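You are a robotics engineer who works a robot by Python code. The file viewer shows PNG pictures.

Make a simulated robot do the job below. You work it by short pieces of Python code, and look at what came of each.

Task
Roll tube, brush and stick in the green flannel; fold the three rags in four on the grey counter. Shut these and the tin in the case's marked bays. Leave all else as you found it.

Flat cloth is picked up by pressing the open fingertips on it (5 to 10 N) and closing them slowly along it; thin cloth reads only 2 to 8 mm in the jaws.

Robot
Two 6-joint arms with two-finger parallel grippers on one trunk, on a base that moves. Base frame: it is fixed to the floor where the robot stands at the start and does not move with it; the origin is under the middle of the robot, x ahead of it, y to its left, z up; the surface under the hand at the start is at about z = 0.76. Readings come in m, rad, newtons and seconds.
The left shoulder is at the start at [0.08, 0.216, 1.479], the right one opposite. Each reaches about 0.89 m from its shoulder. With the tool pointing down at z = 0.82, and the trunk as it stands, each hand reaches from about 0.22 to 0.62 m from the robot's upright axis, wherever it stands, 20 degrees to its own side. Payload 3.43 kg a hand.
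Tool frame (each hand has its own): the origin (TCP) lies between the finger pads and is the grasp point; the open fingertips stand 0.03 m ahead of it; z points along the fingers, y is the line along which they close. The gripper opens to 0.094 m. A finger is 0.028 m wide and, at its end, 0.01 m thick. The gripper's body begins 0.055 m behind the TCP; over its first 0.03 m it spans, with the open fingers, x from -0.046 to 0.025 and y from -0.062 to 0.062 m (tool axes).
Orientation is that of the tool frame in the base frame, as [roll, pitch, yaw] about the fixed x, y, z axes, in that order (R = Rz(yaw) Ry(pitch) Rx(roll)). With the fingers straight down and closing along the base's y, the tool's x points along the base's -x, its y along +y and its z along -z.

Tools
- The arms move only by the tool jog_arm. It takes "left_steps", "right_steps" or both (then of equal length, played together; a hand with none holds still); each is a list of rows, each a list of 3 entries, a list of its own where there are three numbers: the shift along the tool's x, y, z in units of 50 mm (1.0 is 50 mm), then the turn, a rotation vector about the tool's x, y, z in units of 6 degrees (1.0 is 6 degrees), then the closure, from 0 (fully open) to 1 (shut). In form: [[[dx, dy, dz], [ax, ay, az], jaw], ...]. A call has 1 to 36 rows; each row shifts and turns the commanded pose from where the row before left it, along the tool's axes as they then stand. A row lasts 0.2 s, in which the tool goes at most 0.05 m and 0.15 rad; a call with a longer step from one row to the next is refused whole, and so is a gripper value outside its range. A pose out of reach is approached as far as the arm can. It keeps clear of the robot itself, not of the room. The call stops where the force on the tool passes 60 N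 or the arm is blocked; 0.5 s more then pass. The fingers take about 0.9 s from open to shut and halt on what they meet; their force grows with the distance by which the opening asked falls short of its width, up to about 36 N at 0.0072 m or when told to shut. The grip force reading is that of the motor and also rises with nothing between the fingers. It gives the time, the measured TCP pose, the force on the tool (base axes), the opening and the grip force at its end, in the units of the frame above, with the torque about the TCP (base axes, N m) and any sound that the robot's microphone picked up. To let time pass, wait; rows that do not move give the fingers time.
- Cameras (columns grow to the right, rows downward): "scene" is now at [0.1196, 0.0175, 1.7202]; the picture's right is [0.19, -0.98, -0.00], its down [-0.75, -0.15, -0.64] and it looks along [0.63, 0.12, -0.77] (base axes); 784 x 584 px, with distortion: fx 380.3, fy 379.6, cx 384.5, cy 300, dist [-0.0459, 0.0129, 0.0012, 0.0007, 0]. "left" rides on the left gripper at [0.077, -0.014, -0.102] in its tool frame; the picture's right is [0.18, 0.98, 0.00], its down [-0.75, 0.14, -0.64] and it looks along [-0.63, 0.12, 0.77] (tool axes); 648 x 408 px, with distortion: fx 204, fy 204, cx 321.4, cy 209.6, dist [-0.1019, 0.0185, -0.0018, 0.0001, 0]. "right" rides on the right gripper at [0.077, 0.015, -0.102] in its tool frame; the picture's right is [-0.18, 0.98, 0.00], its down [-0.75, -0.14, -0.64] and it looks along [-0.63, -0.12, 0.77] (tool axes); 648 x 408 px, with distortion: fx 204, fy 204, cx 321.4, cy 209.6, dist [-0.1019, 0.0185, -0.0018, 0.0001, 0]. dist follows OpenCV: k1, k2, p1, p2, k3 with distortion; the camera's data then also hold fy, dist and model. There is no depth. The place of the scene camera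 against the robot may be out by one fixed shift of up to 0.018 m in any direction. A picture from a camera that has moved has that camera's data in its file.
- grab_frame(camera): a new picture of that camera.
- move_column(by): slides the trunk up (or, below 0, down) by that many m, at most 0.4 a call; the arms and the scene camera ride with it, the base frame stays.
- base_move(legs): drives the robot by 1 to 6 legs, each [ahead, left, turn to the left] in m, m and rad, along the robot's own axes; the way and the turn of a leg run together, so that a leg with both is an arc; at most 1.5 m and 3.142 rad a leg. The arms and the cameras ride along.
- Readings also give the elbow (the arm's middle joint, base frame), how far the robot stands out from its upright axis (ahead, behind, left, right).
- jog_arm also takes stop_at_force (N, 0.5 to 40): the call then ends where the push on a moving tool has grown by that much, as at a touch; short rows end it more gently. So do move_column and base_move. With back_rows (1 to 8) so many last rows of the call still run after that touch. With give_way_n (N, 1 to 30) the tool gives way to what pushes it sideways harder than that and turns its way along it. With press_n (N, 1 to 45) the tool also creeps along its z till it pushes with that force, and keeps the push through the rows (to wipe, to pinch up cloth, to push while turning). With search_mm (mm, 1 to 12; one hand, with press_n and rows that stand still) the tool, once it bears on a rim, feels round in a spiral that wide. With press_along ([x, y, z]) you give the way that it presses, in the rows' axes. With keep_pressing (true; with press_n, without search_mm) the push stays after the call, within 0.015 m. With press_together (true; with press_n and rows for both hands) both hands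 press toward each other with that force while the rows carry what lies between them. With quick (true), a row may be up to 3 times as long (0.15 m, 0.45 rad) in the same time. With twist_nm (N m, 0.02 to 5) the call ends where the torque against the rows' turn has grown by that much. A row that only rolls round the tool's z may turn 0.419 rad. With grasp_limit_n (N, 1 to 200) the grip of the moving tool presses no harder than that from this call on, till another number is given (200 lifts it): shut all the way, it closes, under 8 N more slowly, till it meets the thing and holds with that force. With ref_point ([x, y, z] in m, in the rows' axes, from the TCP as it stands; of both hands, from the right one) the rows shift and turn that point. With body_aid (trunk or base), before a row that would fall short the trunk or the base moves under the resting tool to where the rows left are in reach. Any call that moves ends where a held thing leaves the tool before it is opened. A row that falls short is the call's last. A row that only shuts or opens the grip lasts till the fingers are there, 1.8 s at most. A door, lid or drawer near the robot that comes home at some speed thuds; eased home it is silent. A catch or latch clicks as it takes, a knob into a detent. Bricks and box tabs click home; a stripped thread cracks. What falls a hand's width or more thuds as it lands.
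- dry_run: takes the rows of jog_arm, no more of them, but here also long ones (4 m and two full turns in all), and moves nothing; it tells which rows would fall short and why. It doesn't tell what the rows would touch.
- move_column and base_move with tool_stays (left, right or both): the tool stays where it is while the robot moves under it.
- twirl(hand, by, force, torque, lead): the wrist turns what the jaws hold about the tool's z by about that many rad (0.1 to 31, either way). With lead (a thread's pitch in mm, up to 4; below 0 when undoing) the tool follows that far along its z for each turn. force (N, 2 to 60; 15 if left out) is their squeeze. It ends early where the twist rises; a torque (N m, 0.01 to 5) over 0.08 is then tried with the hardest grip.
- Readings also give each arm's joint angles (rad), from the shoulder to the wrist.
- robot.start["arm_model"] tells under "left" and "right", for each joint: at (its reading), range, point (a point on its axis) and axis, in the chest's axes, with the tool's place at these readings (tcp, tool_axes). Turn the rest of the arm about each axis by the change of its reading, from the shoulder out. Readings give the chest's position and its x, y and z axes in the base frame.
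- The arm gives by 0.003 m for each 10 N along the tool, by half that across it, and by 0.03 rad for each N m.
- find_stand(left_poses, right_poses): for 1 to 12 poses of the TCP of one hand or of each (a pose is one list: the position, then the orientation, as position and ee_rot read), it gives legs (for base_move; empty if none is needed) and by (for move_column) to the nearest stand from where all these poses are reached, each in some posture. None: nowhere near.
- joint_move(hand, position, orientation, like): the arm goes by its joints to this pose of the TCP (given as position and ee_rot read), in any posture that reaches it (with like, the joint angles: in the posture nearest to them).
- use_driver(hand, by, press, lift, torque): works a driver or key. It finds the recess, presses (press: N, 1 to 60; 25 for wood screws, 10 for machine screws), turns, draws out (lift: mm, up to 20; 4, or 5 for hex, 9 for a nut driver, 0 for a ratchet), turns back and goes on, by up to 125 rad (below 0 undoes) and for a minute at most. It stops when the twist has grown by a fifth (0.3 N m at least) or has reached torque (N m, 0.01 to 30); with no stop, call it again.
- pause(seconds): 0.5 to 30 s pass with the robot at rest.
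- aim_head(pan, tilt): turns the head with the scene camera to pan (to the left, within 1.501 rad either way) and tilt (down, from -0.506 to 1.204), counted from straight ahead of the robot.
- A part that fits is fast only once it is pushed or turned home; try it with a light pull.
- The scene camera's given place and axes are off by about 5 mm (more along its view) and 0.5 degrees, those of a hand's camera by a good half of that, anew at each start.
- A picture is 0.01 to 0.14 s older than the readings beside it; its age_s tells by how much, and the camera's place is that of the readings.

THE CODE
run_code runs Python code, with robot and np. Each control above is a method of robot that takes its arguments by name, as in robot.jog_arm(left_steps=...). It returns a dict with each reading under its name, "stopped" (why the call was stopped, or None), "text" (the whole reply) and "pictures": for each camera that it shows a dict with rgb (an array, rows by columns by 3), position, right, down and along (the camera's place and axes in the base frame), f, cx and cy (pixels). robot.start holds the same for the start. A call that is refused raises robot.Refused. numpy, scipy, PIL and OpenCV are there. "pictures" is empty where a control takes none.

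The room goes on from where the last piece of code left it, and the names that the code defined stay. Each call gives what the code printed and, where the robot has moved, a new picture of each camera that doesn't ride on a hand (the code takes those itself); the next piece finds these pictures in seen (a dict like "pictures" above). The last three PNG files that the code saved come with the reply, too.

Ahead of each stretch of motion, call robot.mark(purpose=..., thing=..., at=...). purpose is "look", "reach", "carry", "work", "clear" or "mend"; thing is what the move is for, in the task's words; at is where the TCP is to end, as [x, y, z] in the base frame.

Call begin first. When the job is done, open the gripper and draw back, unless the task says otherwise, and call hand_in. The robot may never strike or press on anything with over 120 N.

Request:
begin()

```text
The code runs in /workdir/runs/start0.
clock: 0.0
left_position: [0.5556, 0.1347, 0.9713]
left_ee_rot: [3.142, 0.002, -3.142]
left_ft_force: [0.0, 0.0, 0.0]
left_ft_torque: [0.0, 0.0, 0.0]
left_gripper_width: 0.094
left_grip_force: 0.0
left_joint angles: [-0.169, 0.363, 0.0, 1.398, 0.0, -1.759, 0.169]
left_elbow: [0.241, 0.188, 1.153]
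right_position: [0.4511, -0.2816, 1.0071]
right_ee_rot: [3.142, 0.0, -3.14]
right_ft_force: [0.0, 0.0, 0.0]
right_ft_torque: [0.0, 0.0, 0.0]
right_gripper_width: 0.094
right_grip_force: 0.2
right_joint angles: [0.176, 0.093, 0.0, 1.883, 0.0, -1.976, -0.178]
right_elbow: [0.149, -0.228, 1.121]
trunk travel left (down, up): [-0.81, 0.03]
robot x, y, heading: [0.0019, -0.0027, -0.003]
stands out: [0.6, 0.33, 0.3, 0.34]
chest position: [0.0003, -0.0, 1.4784]
chest axes: [[1.0, 0.0, -0.0002], [0.0, 1.0, 0.0], [0.0002, 0.0, 1.0]]
head pan, tilt: [0.194, 0.873]
at 0 s; pictures: scene
```

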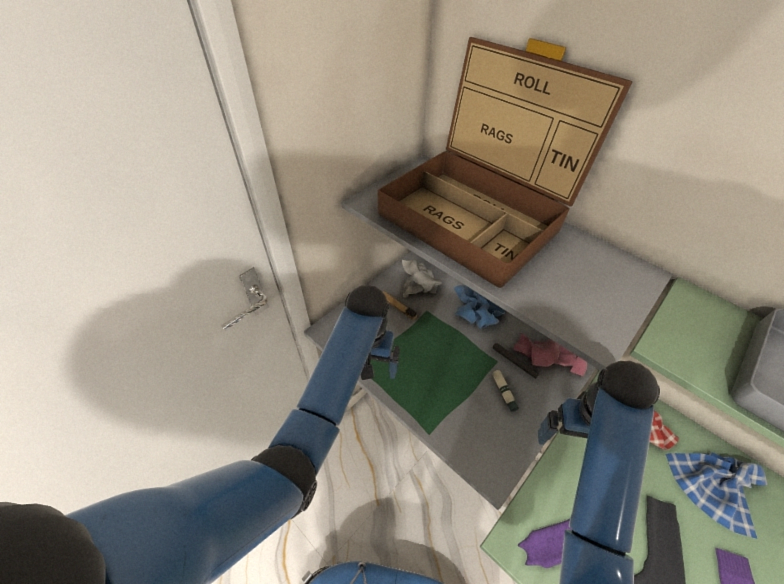

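```python
import numpy as np, cv2
from PIL import Image
print(robot.start.keys())
print(robot.start['text'][:3000])
print(robot.start['arm_model'])
def save(p,name,scale=1):
    im=Image.fromarray(p['rgb'])
    if scale!=1: im=im.resize((int(im.width*scale),int(im.height*scale)),Image.LANCZOS)
    im.save(name)
for c in ['scene','left','right']:
    r=robot.grab_frame(camera=c)
    p=r['pictures'][c]
    print(c,{k:v for k,v in p.items() if k!='rgb'})
    save(p,c+'.png',2)
    globals()['P_'+c]=p
```

```text
dict_keys(['stopped', 'text', 'clock', 'left_position', 'left_ee_rot', 'left_ft_force', 'left_ft_torque', 'left_gripper_width', 'left_grip_force', 'left_joint angles', 'left_elbow', 'right_position', 'right_ee_rot', 'right_ft_force', 'right_ft_torque', 'right_gripper_width', 'right_grip_force', 'right_joint angles', 'right_elbow', 'trunk travel left (down, up)', 'robot x, y, heading', 'stands out', 'chest position', 'chest axes', 'head pan, tilt', 'pictures', 'arm_model'])
clock: 0.0
left_position: [0.5556, 0.1347, 0.9713]
left_ee_rot: [3.142, 0.002, -3.142]
left_ft_force: [0.0, 0.0, 0.0]
left_ft_torque: [0.0, 0.0, 0.0]
left_gripper_width: 0.094
left_grip_force: 0.0
left_joint angles: [-0.169, 0.363, 0.0, 1.398, 0.0, -1.759, 0.169]
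left_elbow: [0.241, 0.188, 1.153]
right_position: [0.4511, -0.2816, 1.0071]
right_ee_rot: [3.142, 0.0, -3.14]
right_ft_force: [0.0, 0.0, 0.0]
right_ft_torque: [0.0, 0.0, 0.0]
right_gripper_width: 0.094
right_grip_force: 0.2
right_joint angles: [0.176, 0.093, 0.0, 1.883, 0.0, -1.976, -0.178]
right_elbow: [0.149, -0.228, 1.121]
trunk travel left (down, up): [-0.81, 0.03]
robot x, y, heading: [0.0019, -0.0027, -0.003]
stands out: [0.6, 0.33, 0.3, 0.34]
chest position: [0.0003, -0.0, 1.4784]
chest axes: [[1.0, 0.0, -0.0002], [0.0, 1.0, 0.0], [0.0002, 0.0, 1.0]]
head pan, tilt: [0.194, 0.873]
{'left': {'at': [-0.16877, 0.3625, 0.0, 1.39853, -0.00035, -1.75982, 0.16877], 'range': [[-1.8675, 1.8675], [-1.15192, 2.16421], [0.0, 0.0], [0.03491, 2.56563], [-2.86234, 2.86234], [-2.00713, 2.00713], [-3.00197, 3.00197]], 'point': [[0.0796, 0.2157, 0.1021], [0.0797, 0.2157, 0.0002], [0.1177, 0.2092, -0.1014], [0.2405, 0.1883, -0.3255], [0.3458, 0.1703, -0.3426], [0.5548, 0.1347, -0.3017], [0.555, 0.1347, -0.3717]], 'axis': [[-0.0002, 0.0, 1.0], [-0.1679, -0.9858, 0.0], [0.0, 0.0, 0.0], [-0.1679, -0.9858, 0.0], [-0.968, 0.1649, -0.1894], [-0.1679, -0.9858, -0.0003], [-0.0016, 0.0, 1.0]], 'slides': [False, False, False, False, False, False, False], 'tcp': [0.5552, 0.1347, -0.5067], 'tool_axes': [[-1.0, -0.0001, -0.0016], [-0.0001, 1.0, 0.0], [0.0016, 0.0, -1.0]]}, 'right': {'at': [0.17541, 0.0925, 0.0, 1.88373, -0.00087, -1.97624, -0.1775], 'range': [[-1.8675, 1.8675], [-1.15192, 2.16421], [0.0, 0.0], [0.03491, 2.56563], [-2.86234, 2.86234], [-2.00713, 2.00713], [-3.00197, 3.00197]], 'point': [[0.0796, -0.2156, 0.1021], [0.0797, -0.2156, 0.0002], [0.0896, -0.2173, -0.108], [0.149, -0.2279, -0.3572], [0.2553, -0.2467, -0.3511], [0.4507, -0.2814, -0.2659], [0.4507, -0.2814, -0.3359]], 'axis':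 [[0.0002, 0.0, -1.0], [-0.1746, -0.9846, 0.0], [0.0, 0.0, 0.0], [-0.1746, -0.9846, 0.0], [0.9047, -0.1604, 0.3946], [-0.1749, -0.9846, 0.0008], [0.0001, -0.0008, -1.0]], 'slides': [False, False, False, False, False, False, False], 'tcp': [0.4507, -0.2815, -0.4709], 'tool_axes': [[-1.0, -0.0018, -0.0001], [-0.0018, 1.0, -0.0008], [0.0001, -0.0008, -1.0]]}}
scene {'position': array([0.1196, 0.0175, 1.7202]), 'right': array([ 1.927e-01, -9.813e-01, -1.000e-04]), 'down': array([-0.7515, -0.1475, -0.6431]), 'along': array([ 0.631 ,  0.124 , -0.7658]), 'f': 380.3, 'cx': 384.5, 'cy': 300.0, 'fy': 379.6, 'dist': array([-0.0459,  0.0129,  0.0012,  0.0007,  0.    ]), 'model': 'radial', 'age_s': 0.048}
left {'position': array([0.4783, 0.12  , 1.0733]), 'right': array([-1.841e-01,  9.829e-01, -3.000e-04]), 'down': array([0.7532, 0.1412, 0.6424]), 'along': array([ 0.6314,  0.118 , -0.7664]), 'f': 204.0, 'cx': 321.4, 'cy': 209.6, 'fy': 204.0, 'dist': array([-1.019e-01,  1.850e-02, -1.800e-03,  1.000e-04,  0.000e+00]), 'model': 'radial', 'age_s': 0.025}
right {'position': array([ 0.3741, -0.2676,  1.1086]), 'right': array([ 0.1823,  0.9832, -0.0013]), 'down': array([ 0.7544, -0.1389,  0.6415]), 'along': array([ 0.6305, -0.1179, -0.7672]), 'f': 204.0, 'cx': 321.4, 'cy': 209.6, 'fy': 204.0, 'dist': array([-1.019e-01,  1.850e-02, -1.800e-03,  1.000e-04,  0.000e+00]), 'model': 'radial', 'age_s': 0.05}
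at 0 s; pictures: scene.png, left.png, right.png
```

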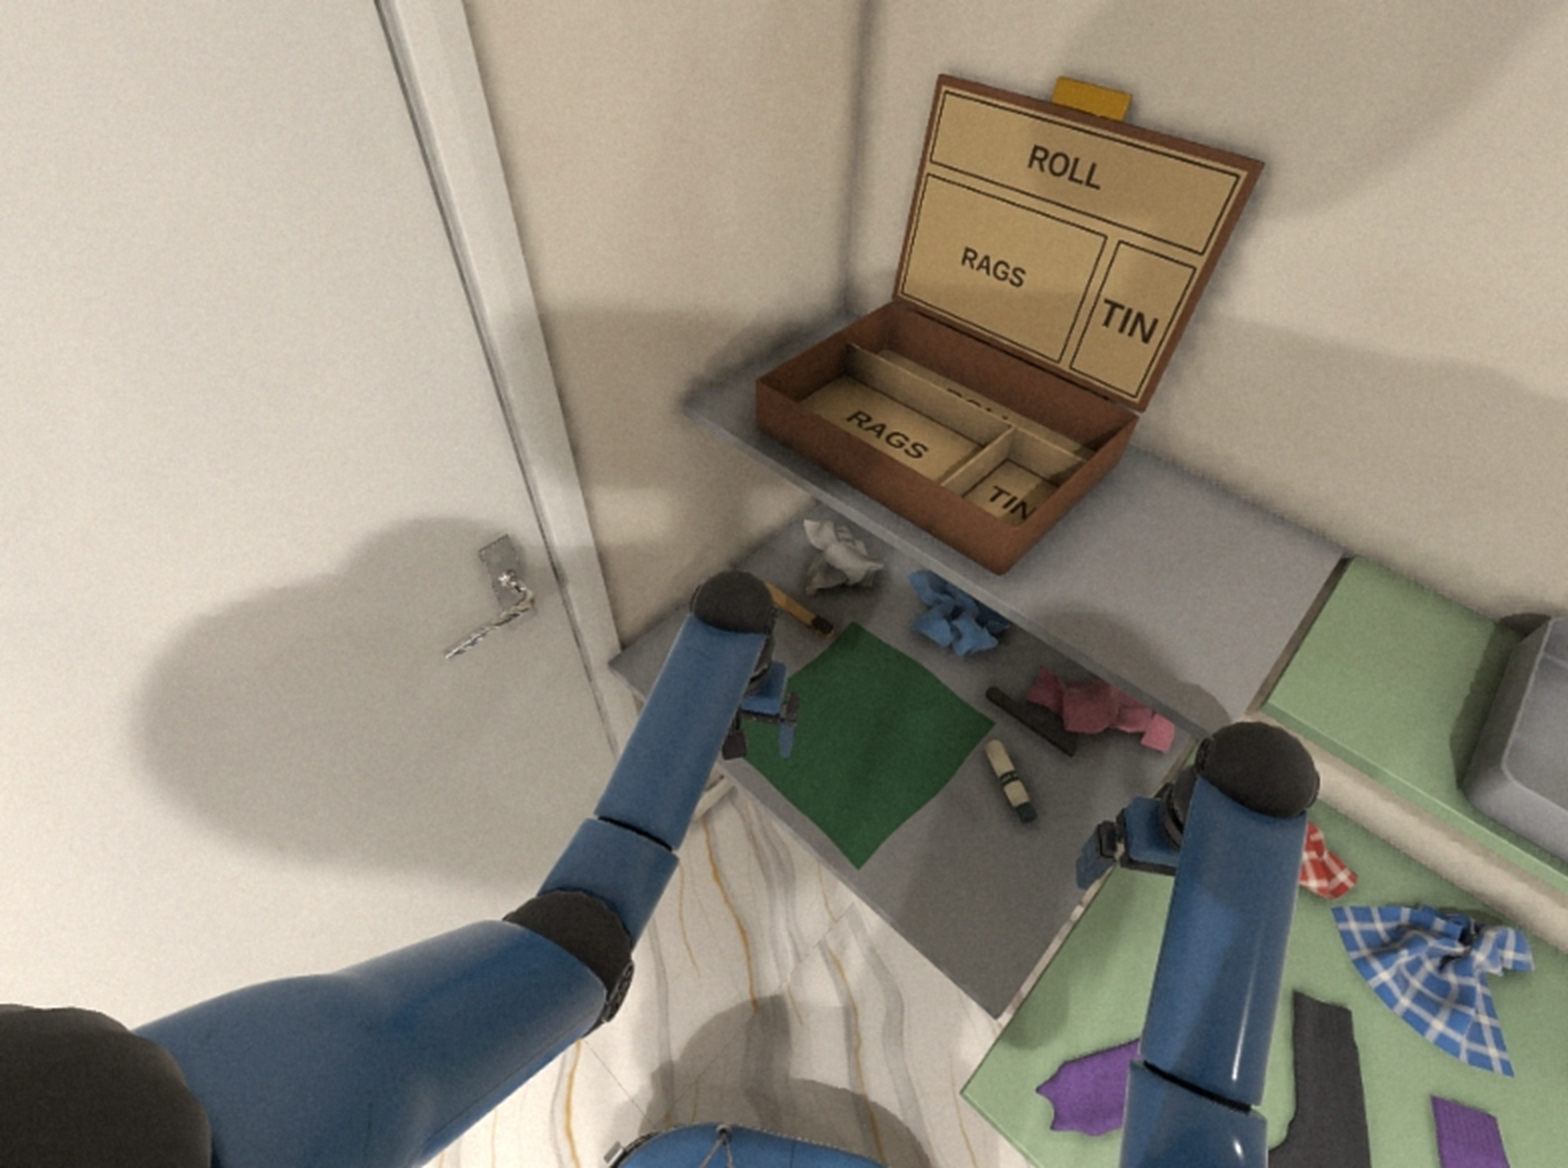

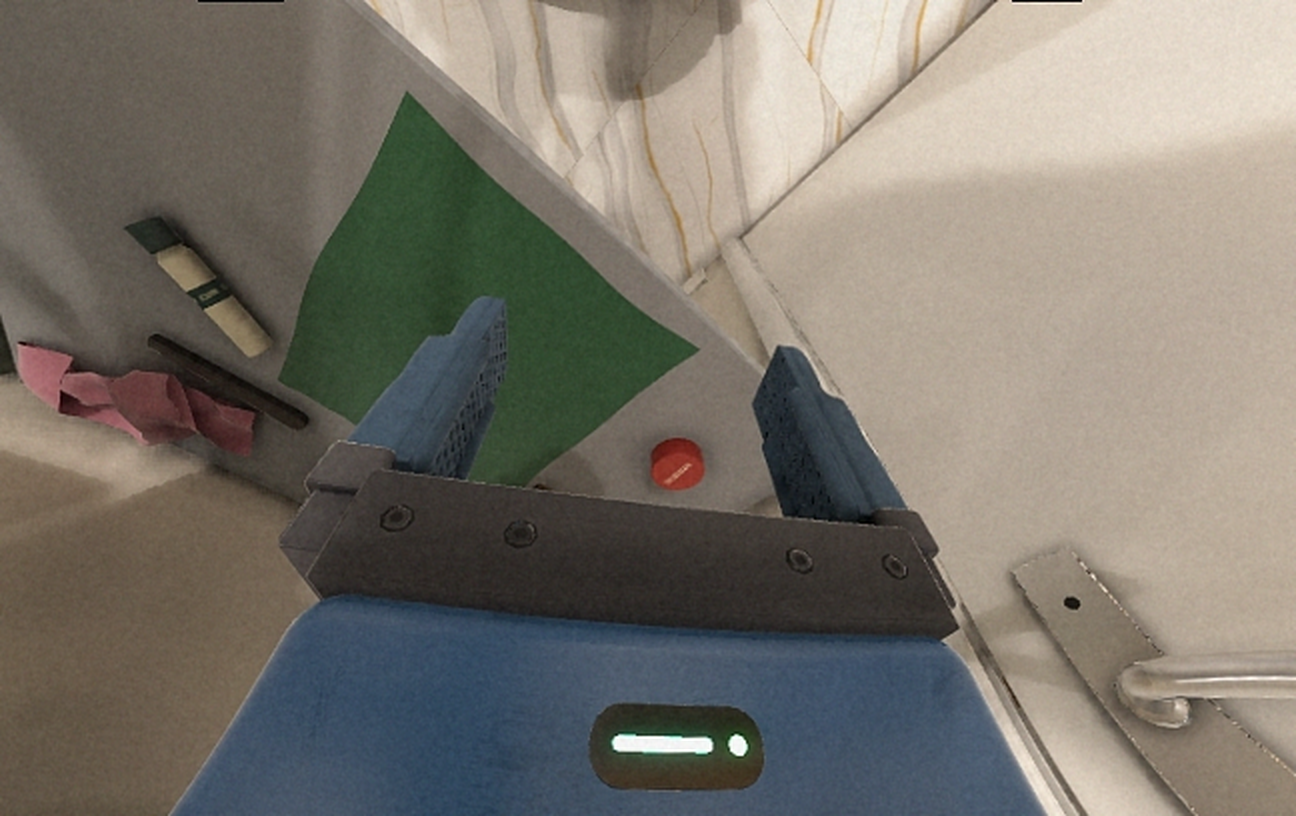

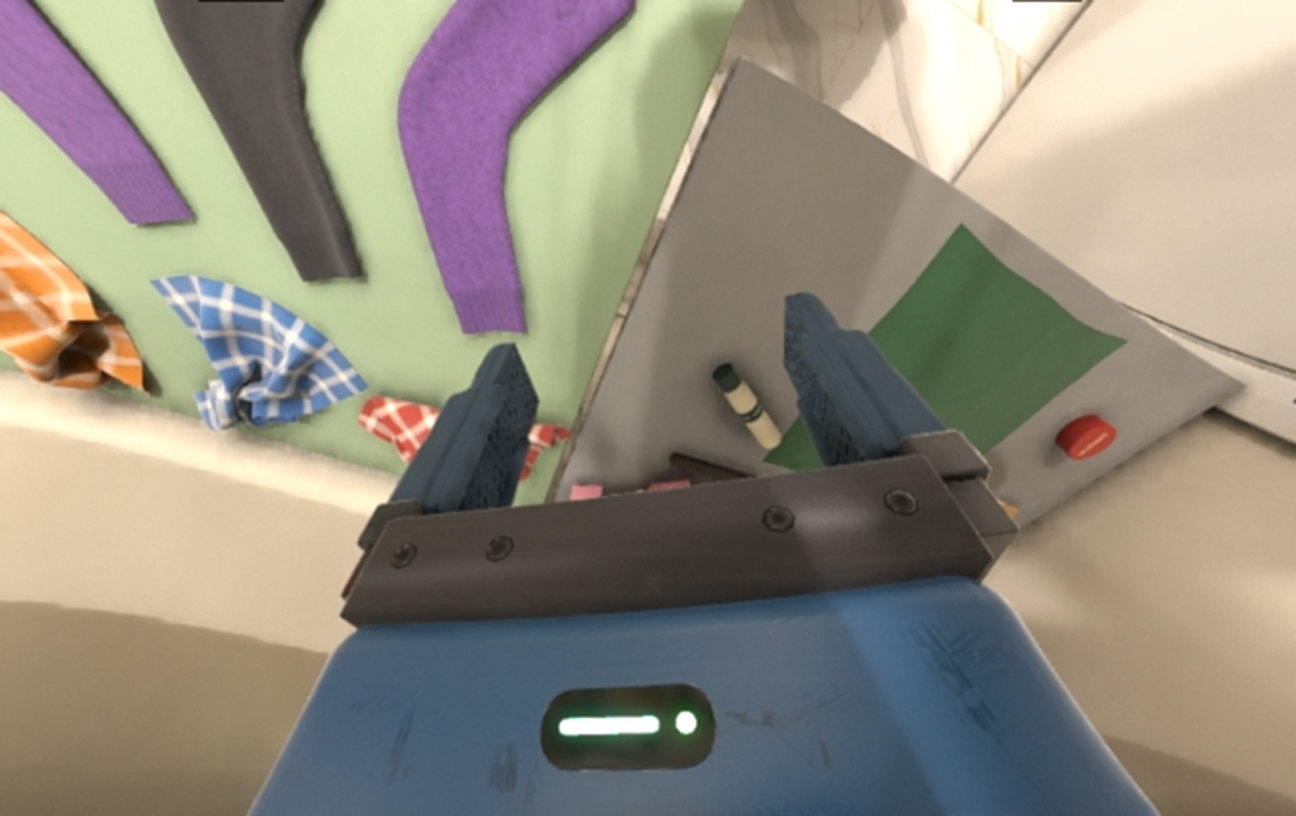

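```python
from scipy.spatial.transform import Rotation as Rot
def K(p): return np.array([[p['f'],0,p['cx']],[0,p.get('fy',p['f']),p['cy']],[0,0,1.]])
def Rc(p): return np.array([p['right'],p['down'],p['along']]).T
def ray(p,u,v):
    x=cv2.undistortPointsIter(np.array([[[u,v]]],float),K(p),np.array(p['dist'],float),None,None,(cv2.TERM_CRITERIA_COUNT|cv2.TERM_CRITERIA_EPS,100,1e-9))[0,0]
    d=Rc(p)@np.array([x[0],x[1],1]); return np.array(p['position']),d/np.linalg.norm(d)
def onz(p,u,v,z):
    o,d=ray(p,u,v); return o+d*(z-o[2])/d[2]
def proj(p,X):
    X=np.atleast_2d(X); c=(X-p['position'])@Rc(p)
    x=c[:,0]/c[:,2]; y=c[:,1]/c[:,2]; r2=x*x+y*y
    k1,k2,p1,p2,k3=p['dist']; f=1+k1*r2+k2*r2*r2+k3*r2**3
    xd=x*f+2*p1*x*y+p2*(r2+2*x*x); yd=y*f+p1*(r2+2*y*y)+2*p2*x*y
    uv=np.stack([p['f']*xd+p['cx'],p.get('fy',p['f'])*yd+p['cy']],1)
    uv[(c[:,2]<=0.01)|(r2>6)]=-1e4
    return uv
def tri(*obs):
    A=np.zeros((3,3));b=np.zeros(3);L=[]
    for p,u,v in obs:
        o,d=ray(p,u,v); M=np.eye(3)-np.outer(d,d); A+=M;b+=M@o;L.append((M,o))
    X=np.linalg.solve(A,b)
    return X.round(4),[round(float(np.linalg.norm(M@(X-o))),4) for M,o in L]
S,Lp,Rp=P_scene,P_left,P_right
print('flannel near', tri((S,861/2,869/2),(Lp,407/2,92/2),(Rp,962/2,224/2)))
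print('flannel right', tri((S,994/2,720/2),(Lp,279/2,380/2),(Rp,763/2,461/2)))
print('flannel left', tri((Lp,699/2,349/2),(Rp,1128/2,341/2)))
print('counter corner', tri((S,999/2,1018/2),(Rp,740/2,58/2)))
print('counter corner l', tri((S,610/2,661/2),(Rp,1245/2,385/2)))
print('tin', tri((Lp,678/2,470/2),(Rp,1092/2,440/2)))
for n,(u,v) in dict(fn=(861,869),fr=(994,720),ff=(856,622),c1=(999,1018),c2=(610,661),c3=(812,505),c4=(1200,738)).items():
    print(n,onz(S,u/2,v/2,0.76).round(3))
```

```text
flannel near (array([ 0.4947, -0.0257,  0.7678]), [0.0051, 0.0033, 0.0026])
flannel right (array([ 0.7445, -0.1905,  0.769 ]), [0.0015, 0.0015, 0.0008])
flannel left (array([0.6424, 0.1995, 0.7695]), [0.0006, 0.0006])
counter corner (array([ 0.3572, -0.2019,  0.7542]), [0.0061, 0.0061])
counter corner l (array([0.7382, 0.3889, 0.7648]), [0.0008, 0.0008])
tin (array([0.7697, 0.211 , 0.79  ]), [0.0011, 0.0011])
fn [ 0.493 -0.029  0.76 ]
fr [ 0.749 -0.194  0.76 ]
ff [0.892 0.027 0.76 ]
c1 [ 0.351 -0.204  0.76 ]
c2 [0.742 0.391 0.76 ]
c3 [1.151 0.139 0.76 ]
c4 [ 0.775 -0.489  0.76 ]
at 0 s; pictures: none, as the robot has not moved
```

```python
TH=np.arctan2(-0.549,0.836)
O=np.array([0.353,-0.203,0])
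def setframe(th,o):
    global TH,O,A_,B_,RC
    TH=th;O=np.array(o,float);A_=np.array([np.cos(th),np.sin(th),0]);B_=np.array([-np.sin(th),np.cos(th),0]);RC=np.array([A_,B_,[0,0,1]]).T
setframe(TH,O)
def W(a,b,z): return O+a*A_+b*B_+np.array([0,0,z])
def C(X): return (np.array(X)-O)@RC
def ortho(p,z=0.762,ar=(-0.05,0.6),br=(-0.05,0.78),res=0.0007,grid=0.05,name=None,gain=1.0,marks=None):
    a=np.arange(ar[1],ar[0],-res); b=np.arange(br[1],br[0],-res)
    AA,BB=np.meshgrid(a,b,indexing='ij')
    X=O+AA.reshape(-1,1)*A_+BB.reshape(-1,1)*B_+np.array([0,0,z])
    uv=proj(p,X).astype(np.float32).reshape(len(a),len(b),2)
    im=cv2.remap(p['rgb'],uv[...,0],uv[...,1],cv2.INTER_CUBIC)
    im=np.clip(im.astype(float)*gain,0,255).astype(np.uint8)
    if grid:
        ov=im.copy()
        for g in np.arange(np.ceil(ar[0]/grid)*grid,ar[1],grid):
            r=int(round((ar[1]-g)/res)); cv2.line(ov,(0,r),(im.shape[1],r),(255,255,0),1); cv2.putText(im,'%.2f'%g,(2,r-2),0,0.4,(255,255,0),1);cv2.putText(ov,'%.2f'%g,(2,r-2),0,0.4,(255,255,0),1)
        for g in np.arange(np.ceil(br[0]/grid)*grid,br[1],grid):
            c=int(round((br[1]-g)/res)); cv2.line(ov,(c,0),(c,im.shape[0]),(255,255,0),1); cv2.putText(im,'%.2f'%g,(c+2,12),0,0.4,(255,255,0),1);cv2.putText(ov,'%.2f'%g,(c+2,12),0,0.4,(255,255,0),1)
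        im=cv2.addWeighted(im,0.75,ov,0.25,0)
    if marks is not None:
        for m in marks: cv2.circle(im,(int(round((br[1]-m[1])/res)),int(round((ar[1]-m[0])/res))),4,(255,0,0),1)
    if name: Image.fromarray(im).save(name)
    return im
ortho(S,name='o1.png',gain=1.5);ortho(Lp,name='o2.png',gain=1.4);ortho(Rp,name='o3.png')
# shelf: back right corner assumed on the wall, at counter's right end
for z in [0.95,1.0,1.05,1.1,1.15]:
    print(z,[C(onz(S,u/2,v/2,z)).round(3)[:2] for u,v in [(685,404),(1230,735),(1343,556),(848,316)]])
print(C([0,0,0]),C([1.151,0.139,0.76]),C([0.775,-0.489,0.76]))
```

```text
0.95 [array([0.357, 0.916]), array([ 0.375, -0.019]), array([ 0.777, -0.017]), array([0.771, 0.906])]
1.0 [array([0.314, 0.86 ]), array([ 0.33 , -0.014]), array([ 0.706, -0.012]), array([0.701, 0.851])]
1.05 [array([0.27 , 0.804]), array([ 0.285, -0.009]), array([ 0.635, -0.007]), array([0.63 , 0.796])]
1.1 [array([0.226, 0.748]), array([ 0.241, -0.004]), array([ 0.564, -0.002]), array([0.56, 0.74])]
1.15 [array([0.182, 0.692]), array([0.196, 0.001]), array([0.493, 0.002]), array([0.489, 0.685])]
[-0.40649464 -0.02408542  0.        ] [0.47929883 0.72390651 0.76      ] [ 0.50973031 -0.0074169   0.76      ]
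at 0 s; pictures: o1.png, o2.png, o3.png
```

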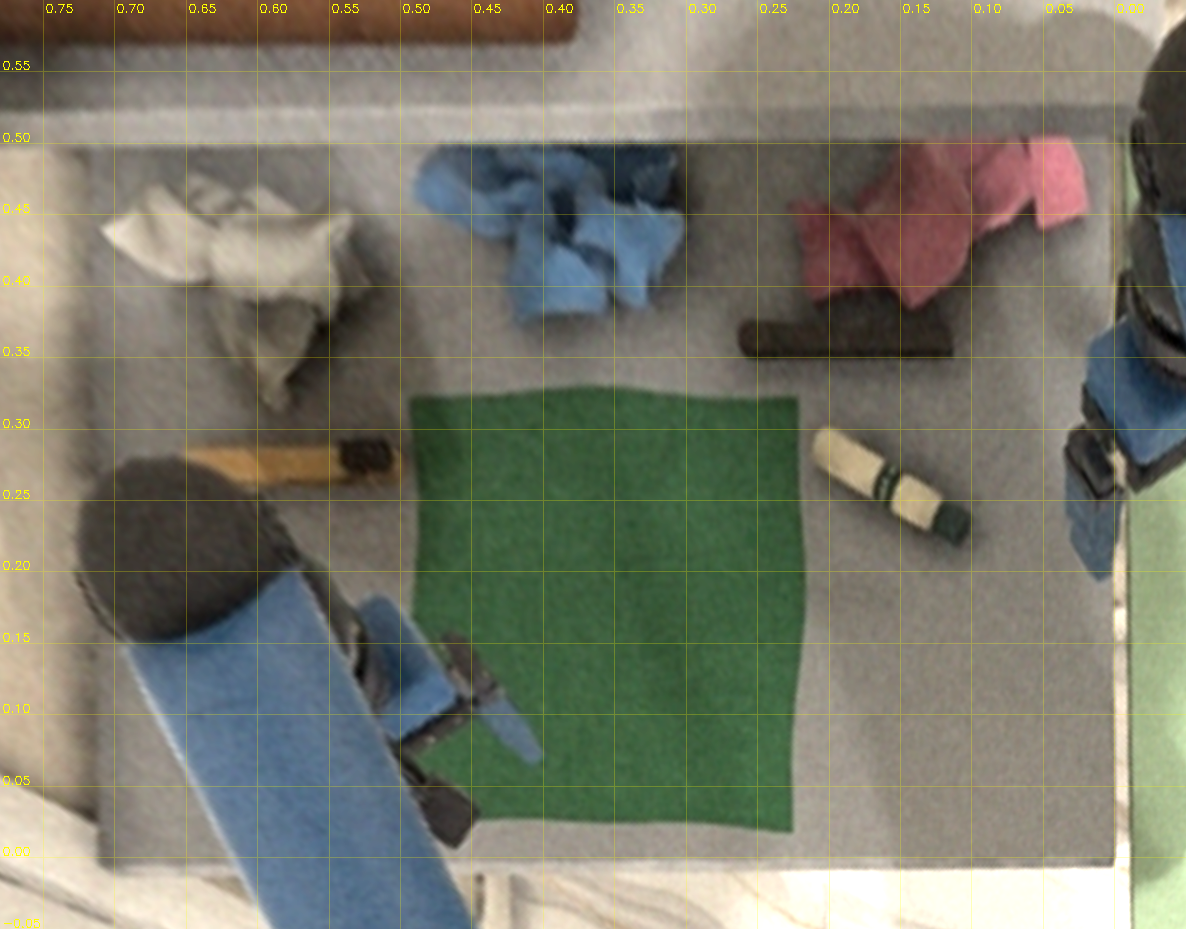

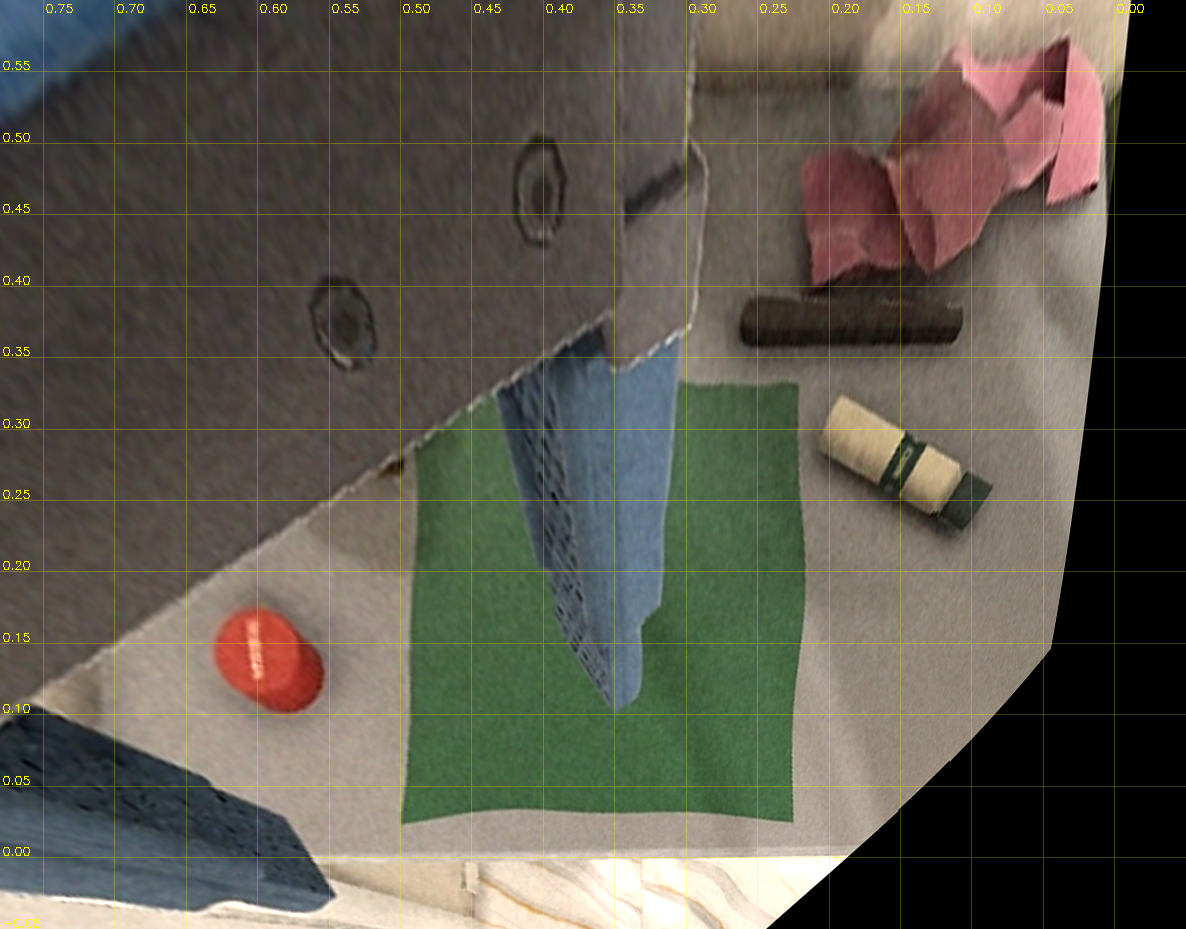

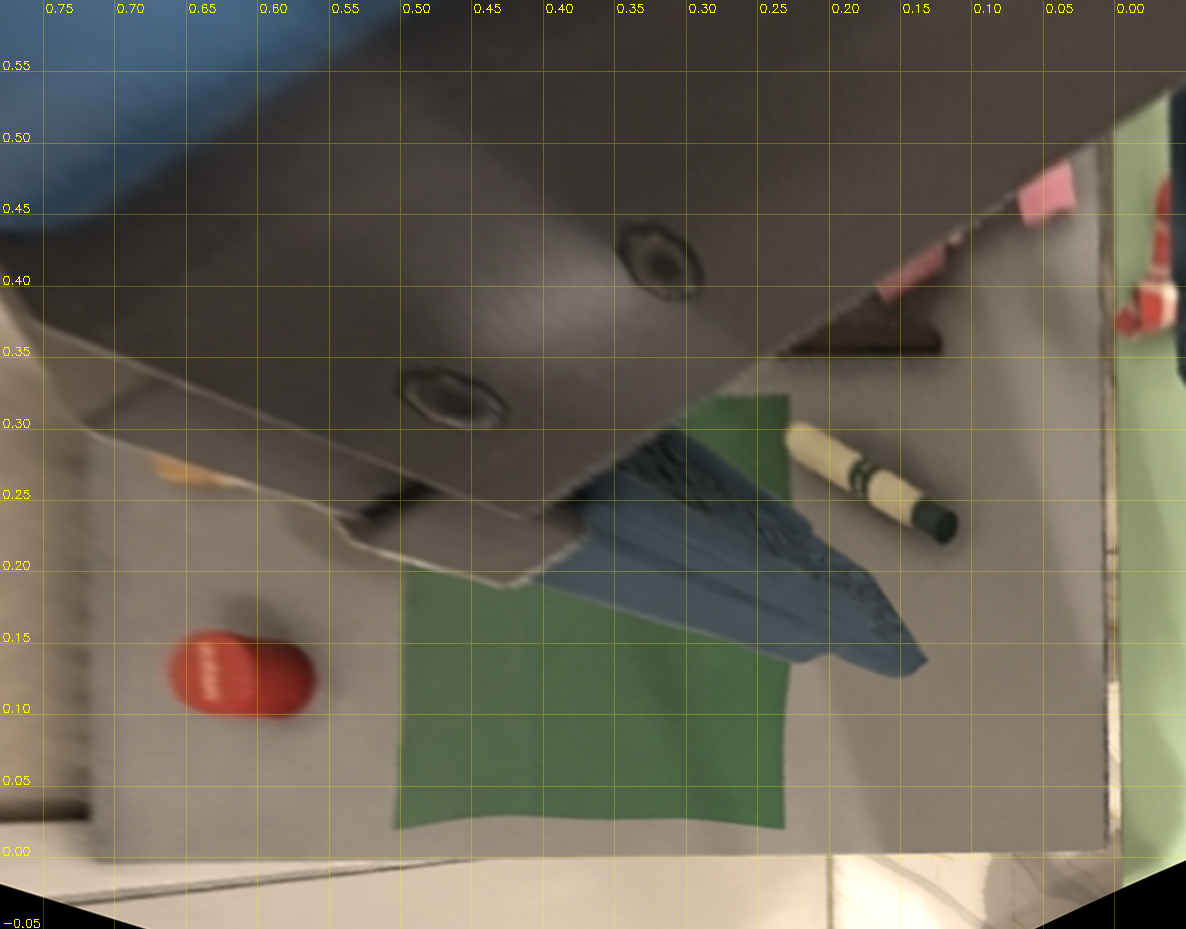

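```python
def crop(p,box,scale,name,gain=1.0,grid=0):
    x0,y0,x1,y1=box
    im=Image.fromarray(np.clip(p['rgb'].astype(float)*gain,0,255).astype(np.uint8)).crop(box).resize((int((x1-x0)*scale),int((y1-y0)*scale)),Image.BICUBIC)
    im=np.array(im)
    if grid:
        for x in range(int(np.ceil(x0/grid))*grid,x1,grid):
            c=int((x-x0+0.5)*scale); cv2.line(im,(c,0),(c,8),(255,255,0),1); cv2.putText(im,str(x),(c+2,18),0,0.4,(255,255,0),1)
        for y in range(int(np.ceil(y0/grid))*grid,y1,grid):
            c=int((y-y0+0.5)*scale); cv2.line(im,(0,c),(8,c),(255,255,0),1); cv2.putText(im,str(y),(10,c+4),0,0.4,(255,255,0),1)
    if name: Image.fromarray(im).save(name)
    return im
def avg(cam,n=6):
    ps=[robot.grab_frame(camera=cam)['pictures'][cam] for i in range(n)]
    p=dict(ps[-1]); p['rgb']=np.mean([q['rgb'].astype(float) for q in ps],0).round().astype(np.uint8); return p
S0=avg('scene');L0=avg('left');R0=avg('right')
crop(S0,(330,20,690,380),3.5,'c1.png',1.2,20)
crop(S0,(350,230,620,450),5,'c2.png',1.7,20)
X,e=tri((S,530/2,603/2),(Lp,1132/2,682/2)); print('handle',C(X),e)
o,d=ray(S,447/2,657/2); t=(X[2]-o[2])/d[2]; print(C(o+t*d))
zs=1.125
print('case base',[C(onz(S,u/2,v/2,zs)).round(3) for u,v in [(757,428),(1001,574),(1130,448)]])
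for h in [0.06,0.07,0.08]:
    print(h,[C(onz(S,u/2,v/2,zs+h)).round(3) for u,v in [(756,380),(1008,531),(1141,415),(893,302)]])
```

```text
handle [-0.0942976   0.67263372  1.0202    ] [0.0063, 0.0063]
[-0.21369222  0.67060651  1.0202    ]
case base [array([0.234, 0.616, 1.125]), array([0.238, 0.256, 1.125]), array([0.533, 0.258, 1.125])]
0.06 [array([0.245, 0.628, 1.185]), array([0.237, 0.263, 1.185]), array([0.514, 0.258, 1.185]), array([0.512, 0.627, 1.185])]
0.07 [array([0.235, 0.618, 1.195]), array([0.226, 0.259, 1.195]), array([0.498, 0.254, 1.195]), array([0.497, 0.616, 1.195])]
0.08 [array([0.224, 0.607, 1.205]), array([0.216, 0.256, 1.205]), array([0.483, 0.25 , 1.205]), array([0.481, 0.606, 1.205])]
at 0 s; pictures: c1.png, c2.png
```

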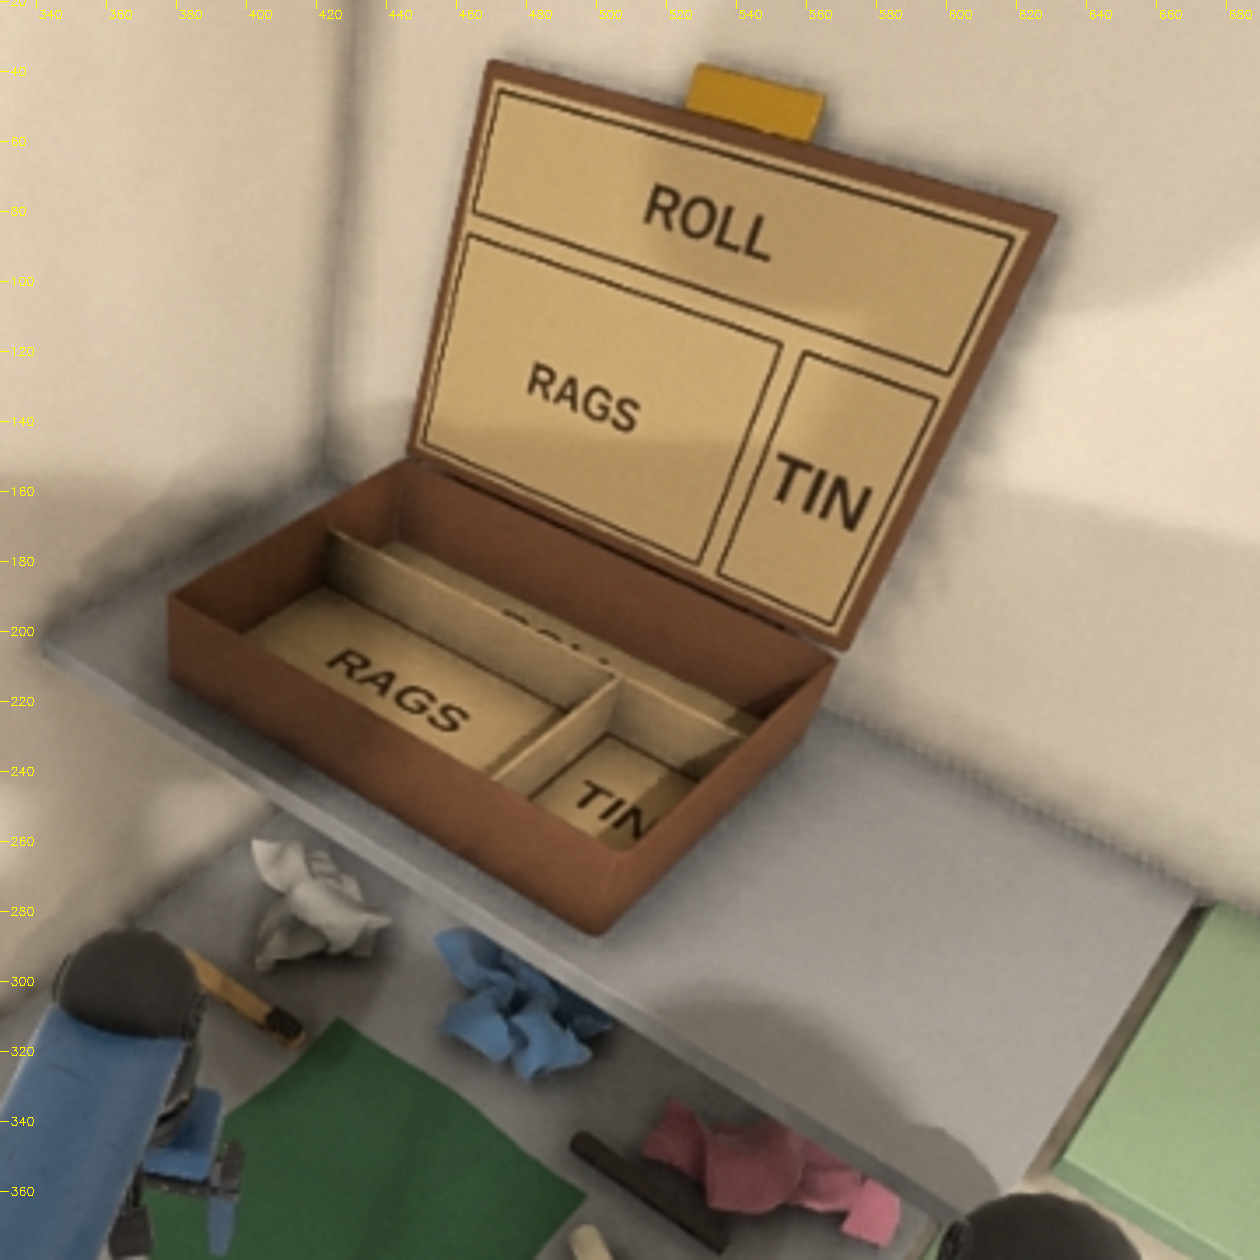

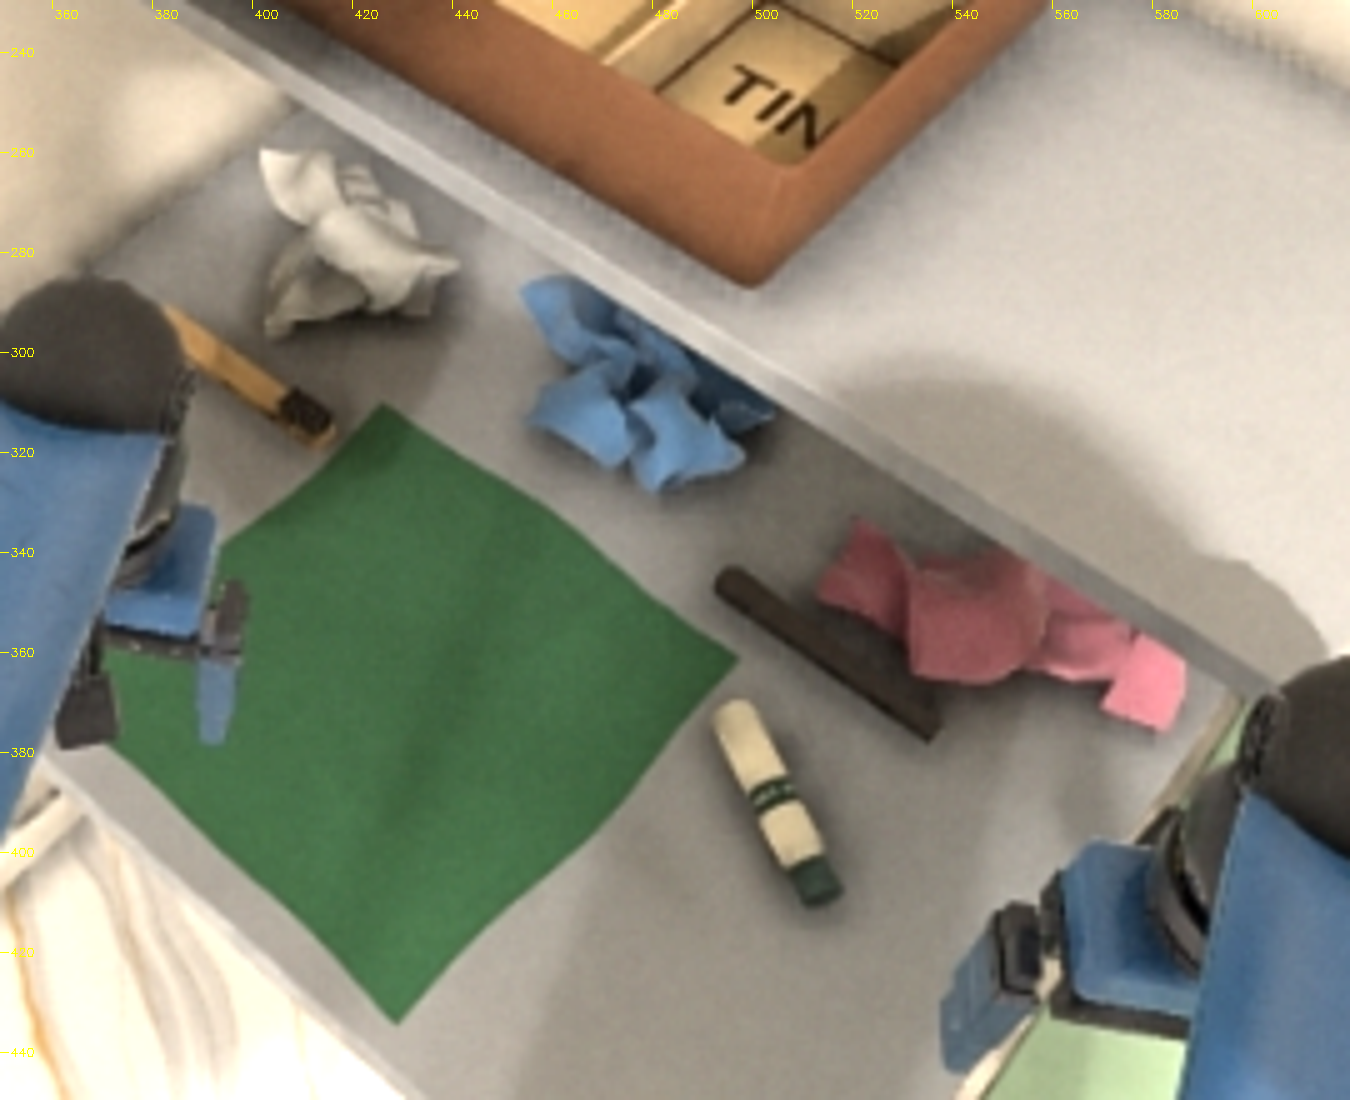

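```python
AM=robot.start['arm_model']
ST=dict(robot.start)
def upd(r):
    global ST
    for k,v in r.items():
        if k not in('pictures',): ST[k]=v
    return r
def skew(a): return np.array([[0,-a[2],a[1]],[a[2],0,-a[0]],[-a[1],a[0],0]])
def rv(a,t):
    k=skew(a); return np.eye(3)+np.sin(t)*k+(1-np.cos(t))*k@k
JI=[0,1,3,4,5,6]
def fk(h,q):
    m=AM[h]; R=np.eye(3); t=np.zeros(3); pts=[];axs=[]
    for i in range(7):
        p=np.array(m['point'][i]); a=np.array(m['axis'][i])
        pts.append(R@p+t); axs.append(R@a)
        if i==2: continue
        Ri=rv(a/np.linalg.norm(a),q[i]-m['at'][i]); t=R@(p-Ri@p)+t; R=R@Ri
    return R@np.array(m['tcp'])+t, R@np.array(m['tool_axes']).T, np.array(pts),np.array(axs)
def chest(): return np.array(ST['chest position']),np.array(ST['chest axes']).T
def ik(h,p,R,q0,ch=None,it=60):
    cp,cR=ch if ch is not None else chest()
    p=cR.T@(p-cp); R=cR.T@R; q=np.array(q0,float); rg=np.array(AM[h]['range'])
    for i in range(it):
        x,Rx,pts,axs=fk(h,q)
        e=np.r_[p-x,0.25*Rot.from_matrix(R@Rx.T).as_rotvec()]
        if np.linalg.norm(e)<1e-4: break
        J=np.array([np.r_[np.cross(axs[j],x-pts[j]),0.25*axs[j]] for j in JI]).T
        dq=J.T@np.linalg.solve(J@J.T+1e-4*np.eye(6),e)
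        dq*=min(1,0.3/np.abs(dq).max())
        q[JI]+=dq; q=np.clip(q,rg[:,0],rg[:,1])
    return q,np.linalg.norm(e)
R0c=np.array([[-1,0,0],[0,1,0],[0,0,-1.]])
def ori(yaw=0,fwd=0,left=0):
    # spin about the vertical, then fingers point forward by fwd and to the left by left (degrees; counter frame)
    return RC@Rot.from_euler('x',left,degrees=True).as_matrix()@Rot.from_euler('y',-fwd,degrees=True).as_matrix()@Rot.from_euler('z',yaw,degrees=True).as_matrix()@R0c
ZS=1.125; SHA=0.21
BOX={'shelf':([SHA,-0.9,ZS-0.024],[0.6,0.8,ZS]),'wall':([0.53,-1,0],[1,1,2]),'lwall':([-2,0.715,0],[1,1,2]),'handle':([-0.23,0.655,1.0],[-0.07,0.72,1.04]),
     'case':([0.23,0.255,ZS],[0.50,0.62,ZS+0.068]),'lid':([0.48,0.255,ZS],[0.53,0.62,ZS+0.37]),'counter':([0,-1,0.72],[0.6,0.8,0.762])}
def spheres(h,q,ch=None):
    cp,cR=ch if ch is not None else chest()
    x,R,pts,axs=fk(h,q); out=[]
    for t in np.linspace(0,1,7): out.append((pts[1]*(1-t)+pts[3]*t,0.06,'upper'))
    for t in np.linspace(0,1,9): out.append((pts[3]*(1-t)+pts[5]*t,0.046,'fore'))
    for z in(-0.17,-0.14): out.append((x+R@[0,0,z],0.042,'wrist'))
    for y in(-0.045,0,0.045):
        for z in(-0.075,-0.10):
            for xx in(-0.027,0.006): out.append((x+R@[xx,y,z],0.021,'body'))
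    out.append((x+R@[0.077,-0.014 if h=='left' else 0.014,-0.11],0.028,'cam'))
    return [(C(cp+cR@p),r,n) for p,r,n in out]
def clear(h,q,ch=None,skip=()):
    best=(9,'')
    for p,r,n in spheres(h,q,ch):
        for k,(lo,hi) in BOX.items():
            if k in skip: continue
            d=np.linalg.norm(np.maximum(0,np.maximum(np.array(lo)-p,p-np.array(hi))))-r
            if d<best[0]: best=(round(float(d),3),n+'-'+k)
    return best
def stance(a,b,z,th=0): return (W(a,b,z),Rot.from_euler('z',TH+np.radians(th)).as_matrix())
def test(h,a,b,z,R,ch=None,q0=None):
    q,e=ik(h,W(a,b,z),R,q0 if q0 is not None else AM[h]['at'],ch,150)
    return ('ok ' if e<0.002 else 'NO %.3f'%e),clear(h,q,ch),q[JI].round(2).tolist()
for sa,sz in [(-0.33,1.48),(-0.33,1.38),(-0.33,1.33),(-0.29,1.38)]:
    ch=stance(sa,0.31,sz); print('stance',sa,sz)
    for h,a,b,z,o in [('right',0.36,0.19,0.79,(-90,25,0)),('right',0.26,0.16,0.79,(-90,15,0)),('left',0.27,0.57,0.79,(90,15,0)),('left',0.02,0.45,0.79,(90,0,0)),('left',0.05,0.45,0.9,(90,0,0)),('left',0.31,0.45,0.79,(90,0,0)),('left',0.40,0.6,0.8,(0,40,0)),('left',0.1,0.45,1.0,(0,20,0))]:
        print('  ',h,a,b,z,o,test(h,a,b,z,ori(*o),ch))
```

```text
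stance -0.33 1.48
   right 0.36 0.19 0.79 (-90, 25, 0) ('NO 0.052', (0.007, 'fore-shelf'), [-0.18, 0.65, 0.33, -0.09, -0.55, 1.81])
   right 0.26 0.16 0.79 (-90, 15, 0) ('ok ', (0.047, 'fore-shelf'), [-0.14, 0.5, 0.54, -0.05, -0.78, 1.75])
   left 0.27 0.57 0.79 (90, 15, 0) ('ok ', (0.036, 'fore-shelf'), [0.09, 0.56, 0.43, 0.04, -0.73, 1.45])
   left 0.02 0.45 0.79 (90, 0, 0) ('ok ', (0.082, 'body-counter'), [-0.27, -0.14, 1.44, -0.0, -1.3, 1.84])
   left 0.05 0.45 0.9 (90, 0, 0) ('ok ', (0.091, 'upper-handle'), [-0.25, -0.13, 1.78, -0.0, -1.65, 1.82])
   left 0.31 0.45 0.79 (90, 0, 0) ('NO 0.057', (-0.017, 'fore-shelf'), [-0.13, 0.65, 0.45, -0.0, -1.06, 1.7])
   left 0.4 0.6 0.8 (0, 40, 0) ('NO 0.061', (0.007, 'fore-shelf'), [0.14, 0.77, 0.03, 0.17, -0.11, -0.27])
   left 0.1 0.45 1.0 (0, 20, 0) ('ok ', (0.091, 'upper-handle'), [-0.26, -0.16, 2.08, -0.09, -1.59, 0.25])
stance -0.33 1.38
   right 0.36 0.19 0.79 (-90, 25, 0) ('ok ', (0.042, 'fore-shelf'), [-0.18, 0.62, 0.65, -0.1, -0.84, 1.8])
   right 0.26 0.16 0.79 (-90, 15, 0) ('ok ', (0.067, 'fore-shelf'), [-0.14, 0.32, 1.18, -0.04, -1.24, 1.72])
   left 0.27 0.57 0.79 (90, 15, 0) ('ok ', (0.055, 'upper-handle'), [0.09, 0.34, 1.15, 0.03, -1.23, 1.47])
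   left 0.02 0.45 0.79 (90, 0, 0) ('ok ', (0.072, 'upper-handle'), [-0.27, -0.21, 1.82, -0.0, -1.62, 1.84])
   left 0.05 0.45 0.9 (90, 0, 0) ('ok ', (0.071, 'upper-handle'), [-0.25, -0.09, 2.06, -0.0, -1.97, 1.82])
   left 0.31 0.45 0.79 (90, 0, 0) ('ok ', (-0.009, 'fore-shelf'), [-0.13, 0.86, 0.24, -0.0, -1.1, 1.7])
   left 0.4 0.6 0.8 (0, 40, 0) ('ok ', (0.045, 'cam-counter'), [0.14, 0.62, 0.57, 0.19, -0.51, -0.27])
   left 0.1 0.45 1.0 (0, 20, 0) ('ok ', (0.075, 'upper-handle'), [-0.26, -0.04, 2.31, -0.1, -1.93, 0.21])
stance -0.33 1.33
   right 0.36 0.19 0.79 (-90, 25, 0) ('ok ', (0.056, 'body-counter'), [-0.18, 0.54, 0.95, -0.09, -1.06, 1.78])
   right 0.26 0.16 0.79 (-90, 15, 0) ('ok ', (0.067, 'fore-shelf'), [-0.14, 0.3, 1.37, -0.04, -1.41, 1.71])
   left 0.27 0.57 0.79 (90, 15, 0) ('ok ', (0.055, 'upper-handle'), [0.09, 0.32, 1.33, 0.02, -1.39, 1.47])
   left 0.02 0.45 0.79 (90, 0, 0) ('ok ', (0.071, 'upper-handle'), [-0.27, -0.21, 1.98, -0.0, -1.77, 1.84])
   left 0.05 0.45 0.9 (90, 0, 0) ('NO 0.043', (0.074, 'upper-handle'), [-0.25, -0.04, 2.18, -0.0, -2.01, 1.82])
   left 0.31 0.45 0.79 (90, 0, 0) ('ok ', (0.034, 'fore-shelf'), [-0.13, 0.67, 0.78, -0.0, -1.45, 1.7])
   left 0.4 0.6 0.8 (0, 40, 0) ('ok ', (0.044, 'upper-handle'), [0.14, 0.53, 0.91, 0.13, -0.75, -0.21])
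   left 0.1 0.45 1.0 (0, 20, 0) ('NO 0.036', (0.079, 'body-shelf'), [-0.26, 0.06, 2.39, -0.1, -2.01, 0.19])
stance -0.29 1.38
   right 0.36 0.19 0.79 (-90, 25, 0) ('ok ', (0.056, 'body-counter'), [-0.2, 0.44, 0.96, -0.1, -0.97, 1.8])
   right 0.26 0.16 0.79 (-90, 15, 0) ('ok ', (0.067, 'fore-shelf'), [-0.16, 0.19, 1.36, -0.04, -1.29, 1.73])
   left 0.27 0.57 0.79 (90, 15, 0) ('ok ', (0.058, 'upper-handle'), [0.1, 0.21, 1.33, 0.03, -1.28, 1.46])
   left 0.02 0.45 0.79 (90, 0, 0) ('ok ', (0.058, 'upper-handle'), [-0.32, -0.31, 1.91, -0.0, -1.6, 1.89])
   left 0.05 0.45 0.9 (90, 0, 0) ('ok ', (0.06, 'upper-handle'), [-0.28, -0.2, 2.17, -0.0, -1.96, 1.85])
   left 0.31 0.45 0.79 (90, 0, 0) ('ok ', (0.026, 'fore-shelf'), [-0.14, 0.55, 0.84, -0.0, -1.38, 1.72])
   left 0.4 0.6 0.8 (0, 40, 0) ('ok ', (0.045, 'cam-counter'), [0.15, 0.43, 0.91, 0.16, -0.65, -0.25])
   left 0.1 0.45 1.0 (0, 20, 0) ('ok ', (0.065, 'upper-handle'), [-0.31, -0.14, 2.41, -0.11, -1.94, 0.25])
at 0 s; pictures: none, as the robot has not moved
```

```python
def pose(h): return np.array(ST[h+'_position']),Rot.from_euler('xyz',ST[h+'_ee_rot']).as_matrix()
def leg_to(a,b,th=0):
    x,y,t=ST['robot x, y, heading']; T=W(a,b,0); dt=TH+np.radians(th)-t
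    d=np.array([[np.cos(t),np.sin(t)],[-np.sin(t),np.cos(t)]])@(T[:2]-[x,y])
    if abs(dt)>1e-4:
        V=np.array([[np.sin(dt),-(1-np.cos(dt))],[1-np.cos(dt),np.sin(dt)]])/dt; d=np.linalg.solve(V,d)
    return [float(d[0]),float(d[1]),float(dt)]
ch=stance(-0.32,0.31,1.478)
for h in('left','right'):
    p,R=pose(h); q,e=ik(h,p,R,AM[h]['at'],ch,200); print(h,e,clear(h,q,ch),q.round(2))
leg=leg_to(-0.32,0.31); print(leg)
def show(r=None):
    s='t=%.1f stopped=%s'%(ST['clock'],ST.get('stopped'))
    for h in('left','right'):
        s+='\n %s C=%s w=%.4f gf=%.1f F=%s'%(h,C(ST[h+'_position']).round(4),ST[h+'_gripper_width'],ST[h+'_grip_force'],(np.array(ST[h+'_ft_force'])@RC).round(1))
    s+='\n chest '+str(C(ST['chest position']).round(3))
    for l in ST['text'].split('\n'):
        if not any(l.startswith(k) for k in('left_','right_','clock','trunk travel','robot x','stands out','chest','head pan')): s+='\n '+l
    print(s)
robot.mark(purpose='reach',thing='the things on the grey counter',at=list(ST['left_position']))
r=upd(robot.base_move(legs=[leg],tool_stays='both')); show(); print(ST['robot x, y, heading'],TH)
```

```text
left 4.2937606350423185e-06 (0.08, 'upper-handle') [-0.53 -0.25  0.    2.12 -0.   -1.87  1.11]
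right 5.276040670075884e-05 (0.017, 'body-shelf') [ 0.28  0.1   0.    1.87 -0.   -1.97 -0.87]
[0.17800144586131264, 0.30179725995336243, -0.5780698249923183]
t=7.7 stopped=None
 left C=[-0.0203  0.3978  0.9717] w=0.0940 gf=0.0 F=[0.5 2.  1.6]
 right C=[ 0.121  -0.0073  1.0075] w=0.0940 gf=0.1 F=[-1.6 -1.4 -2.7]
 chest [-0.328  0.316  1.478]
[0.2553, 0.2415, -0.581] -0.5810698249923183
at 8 s; pictures: scene
```

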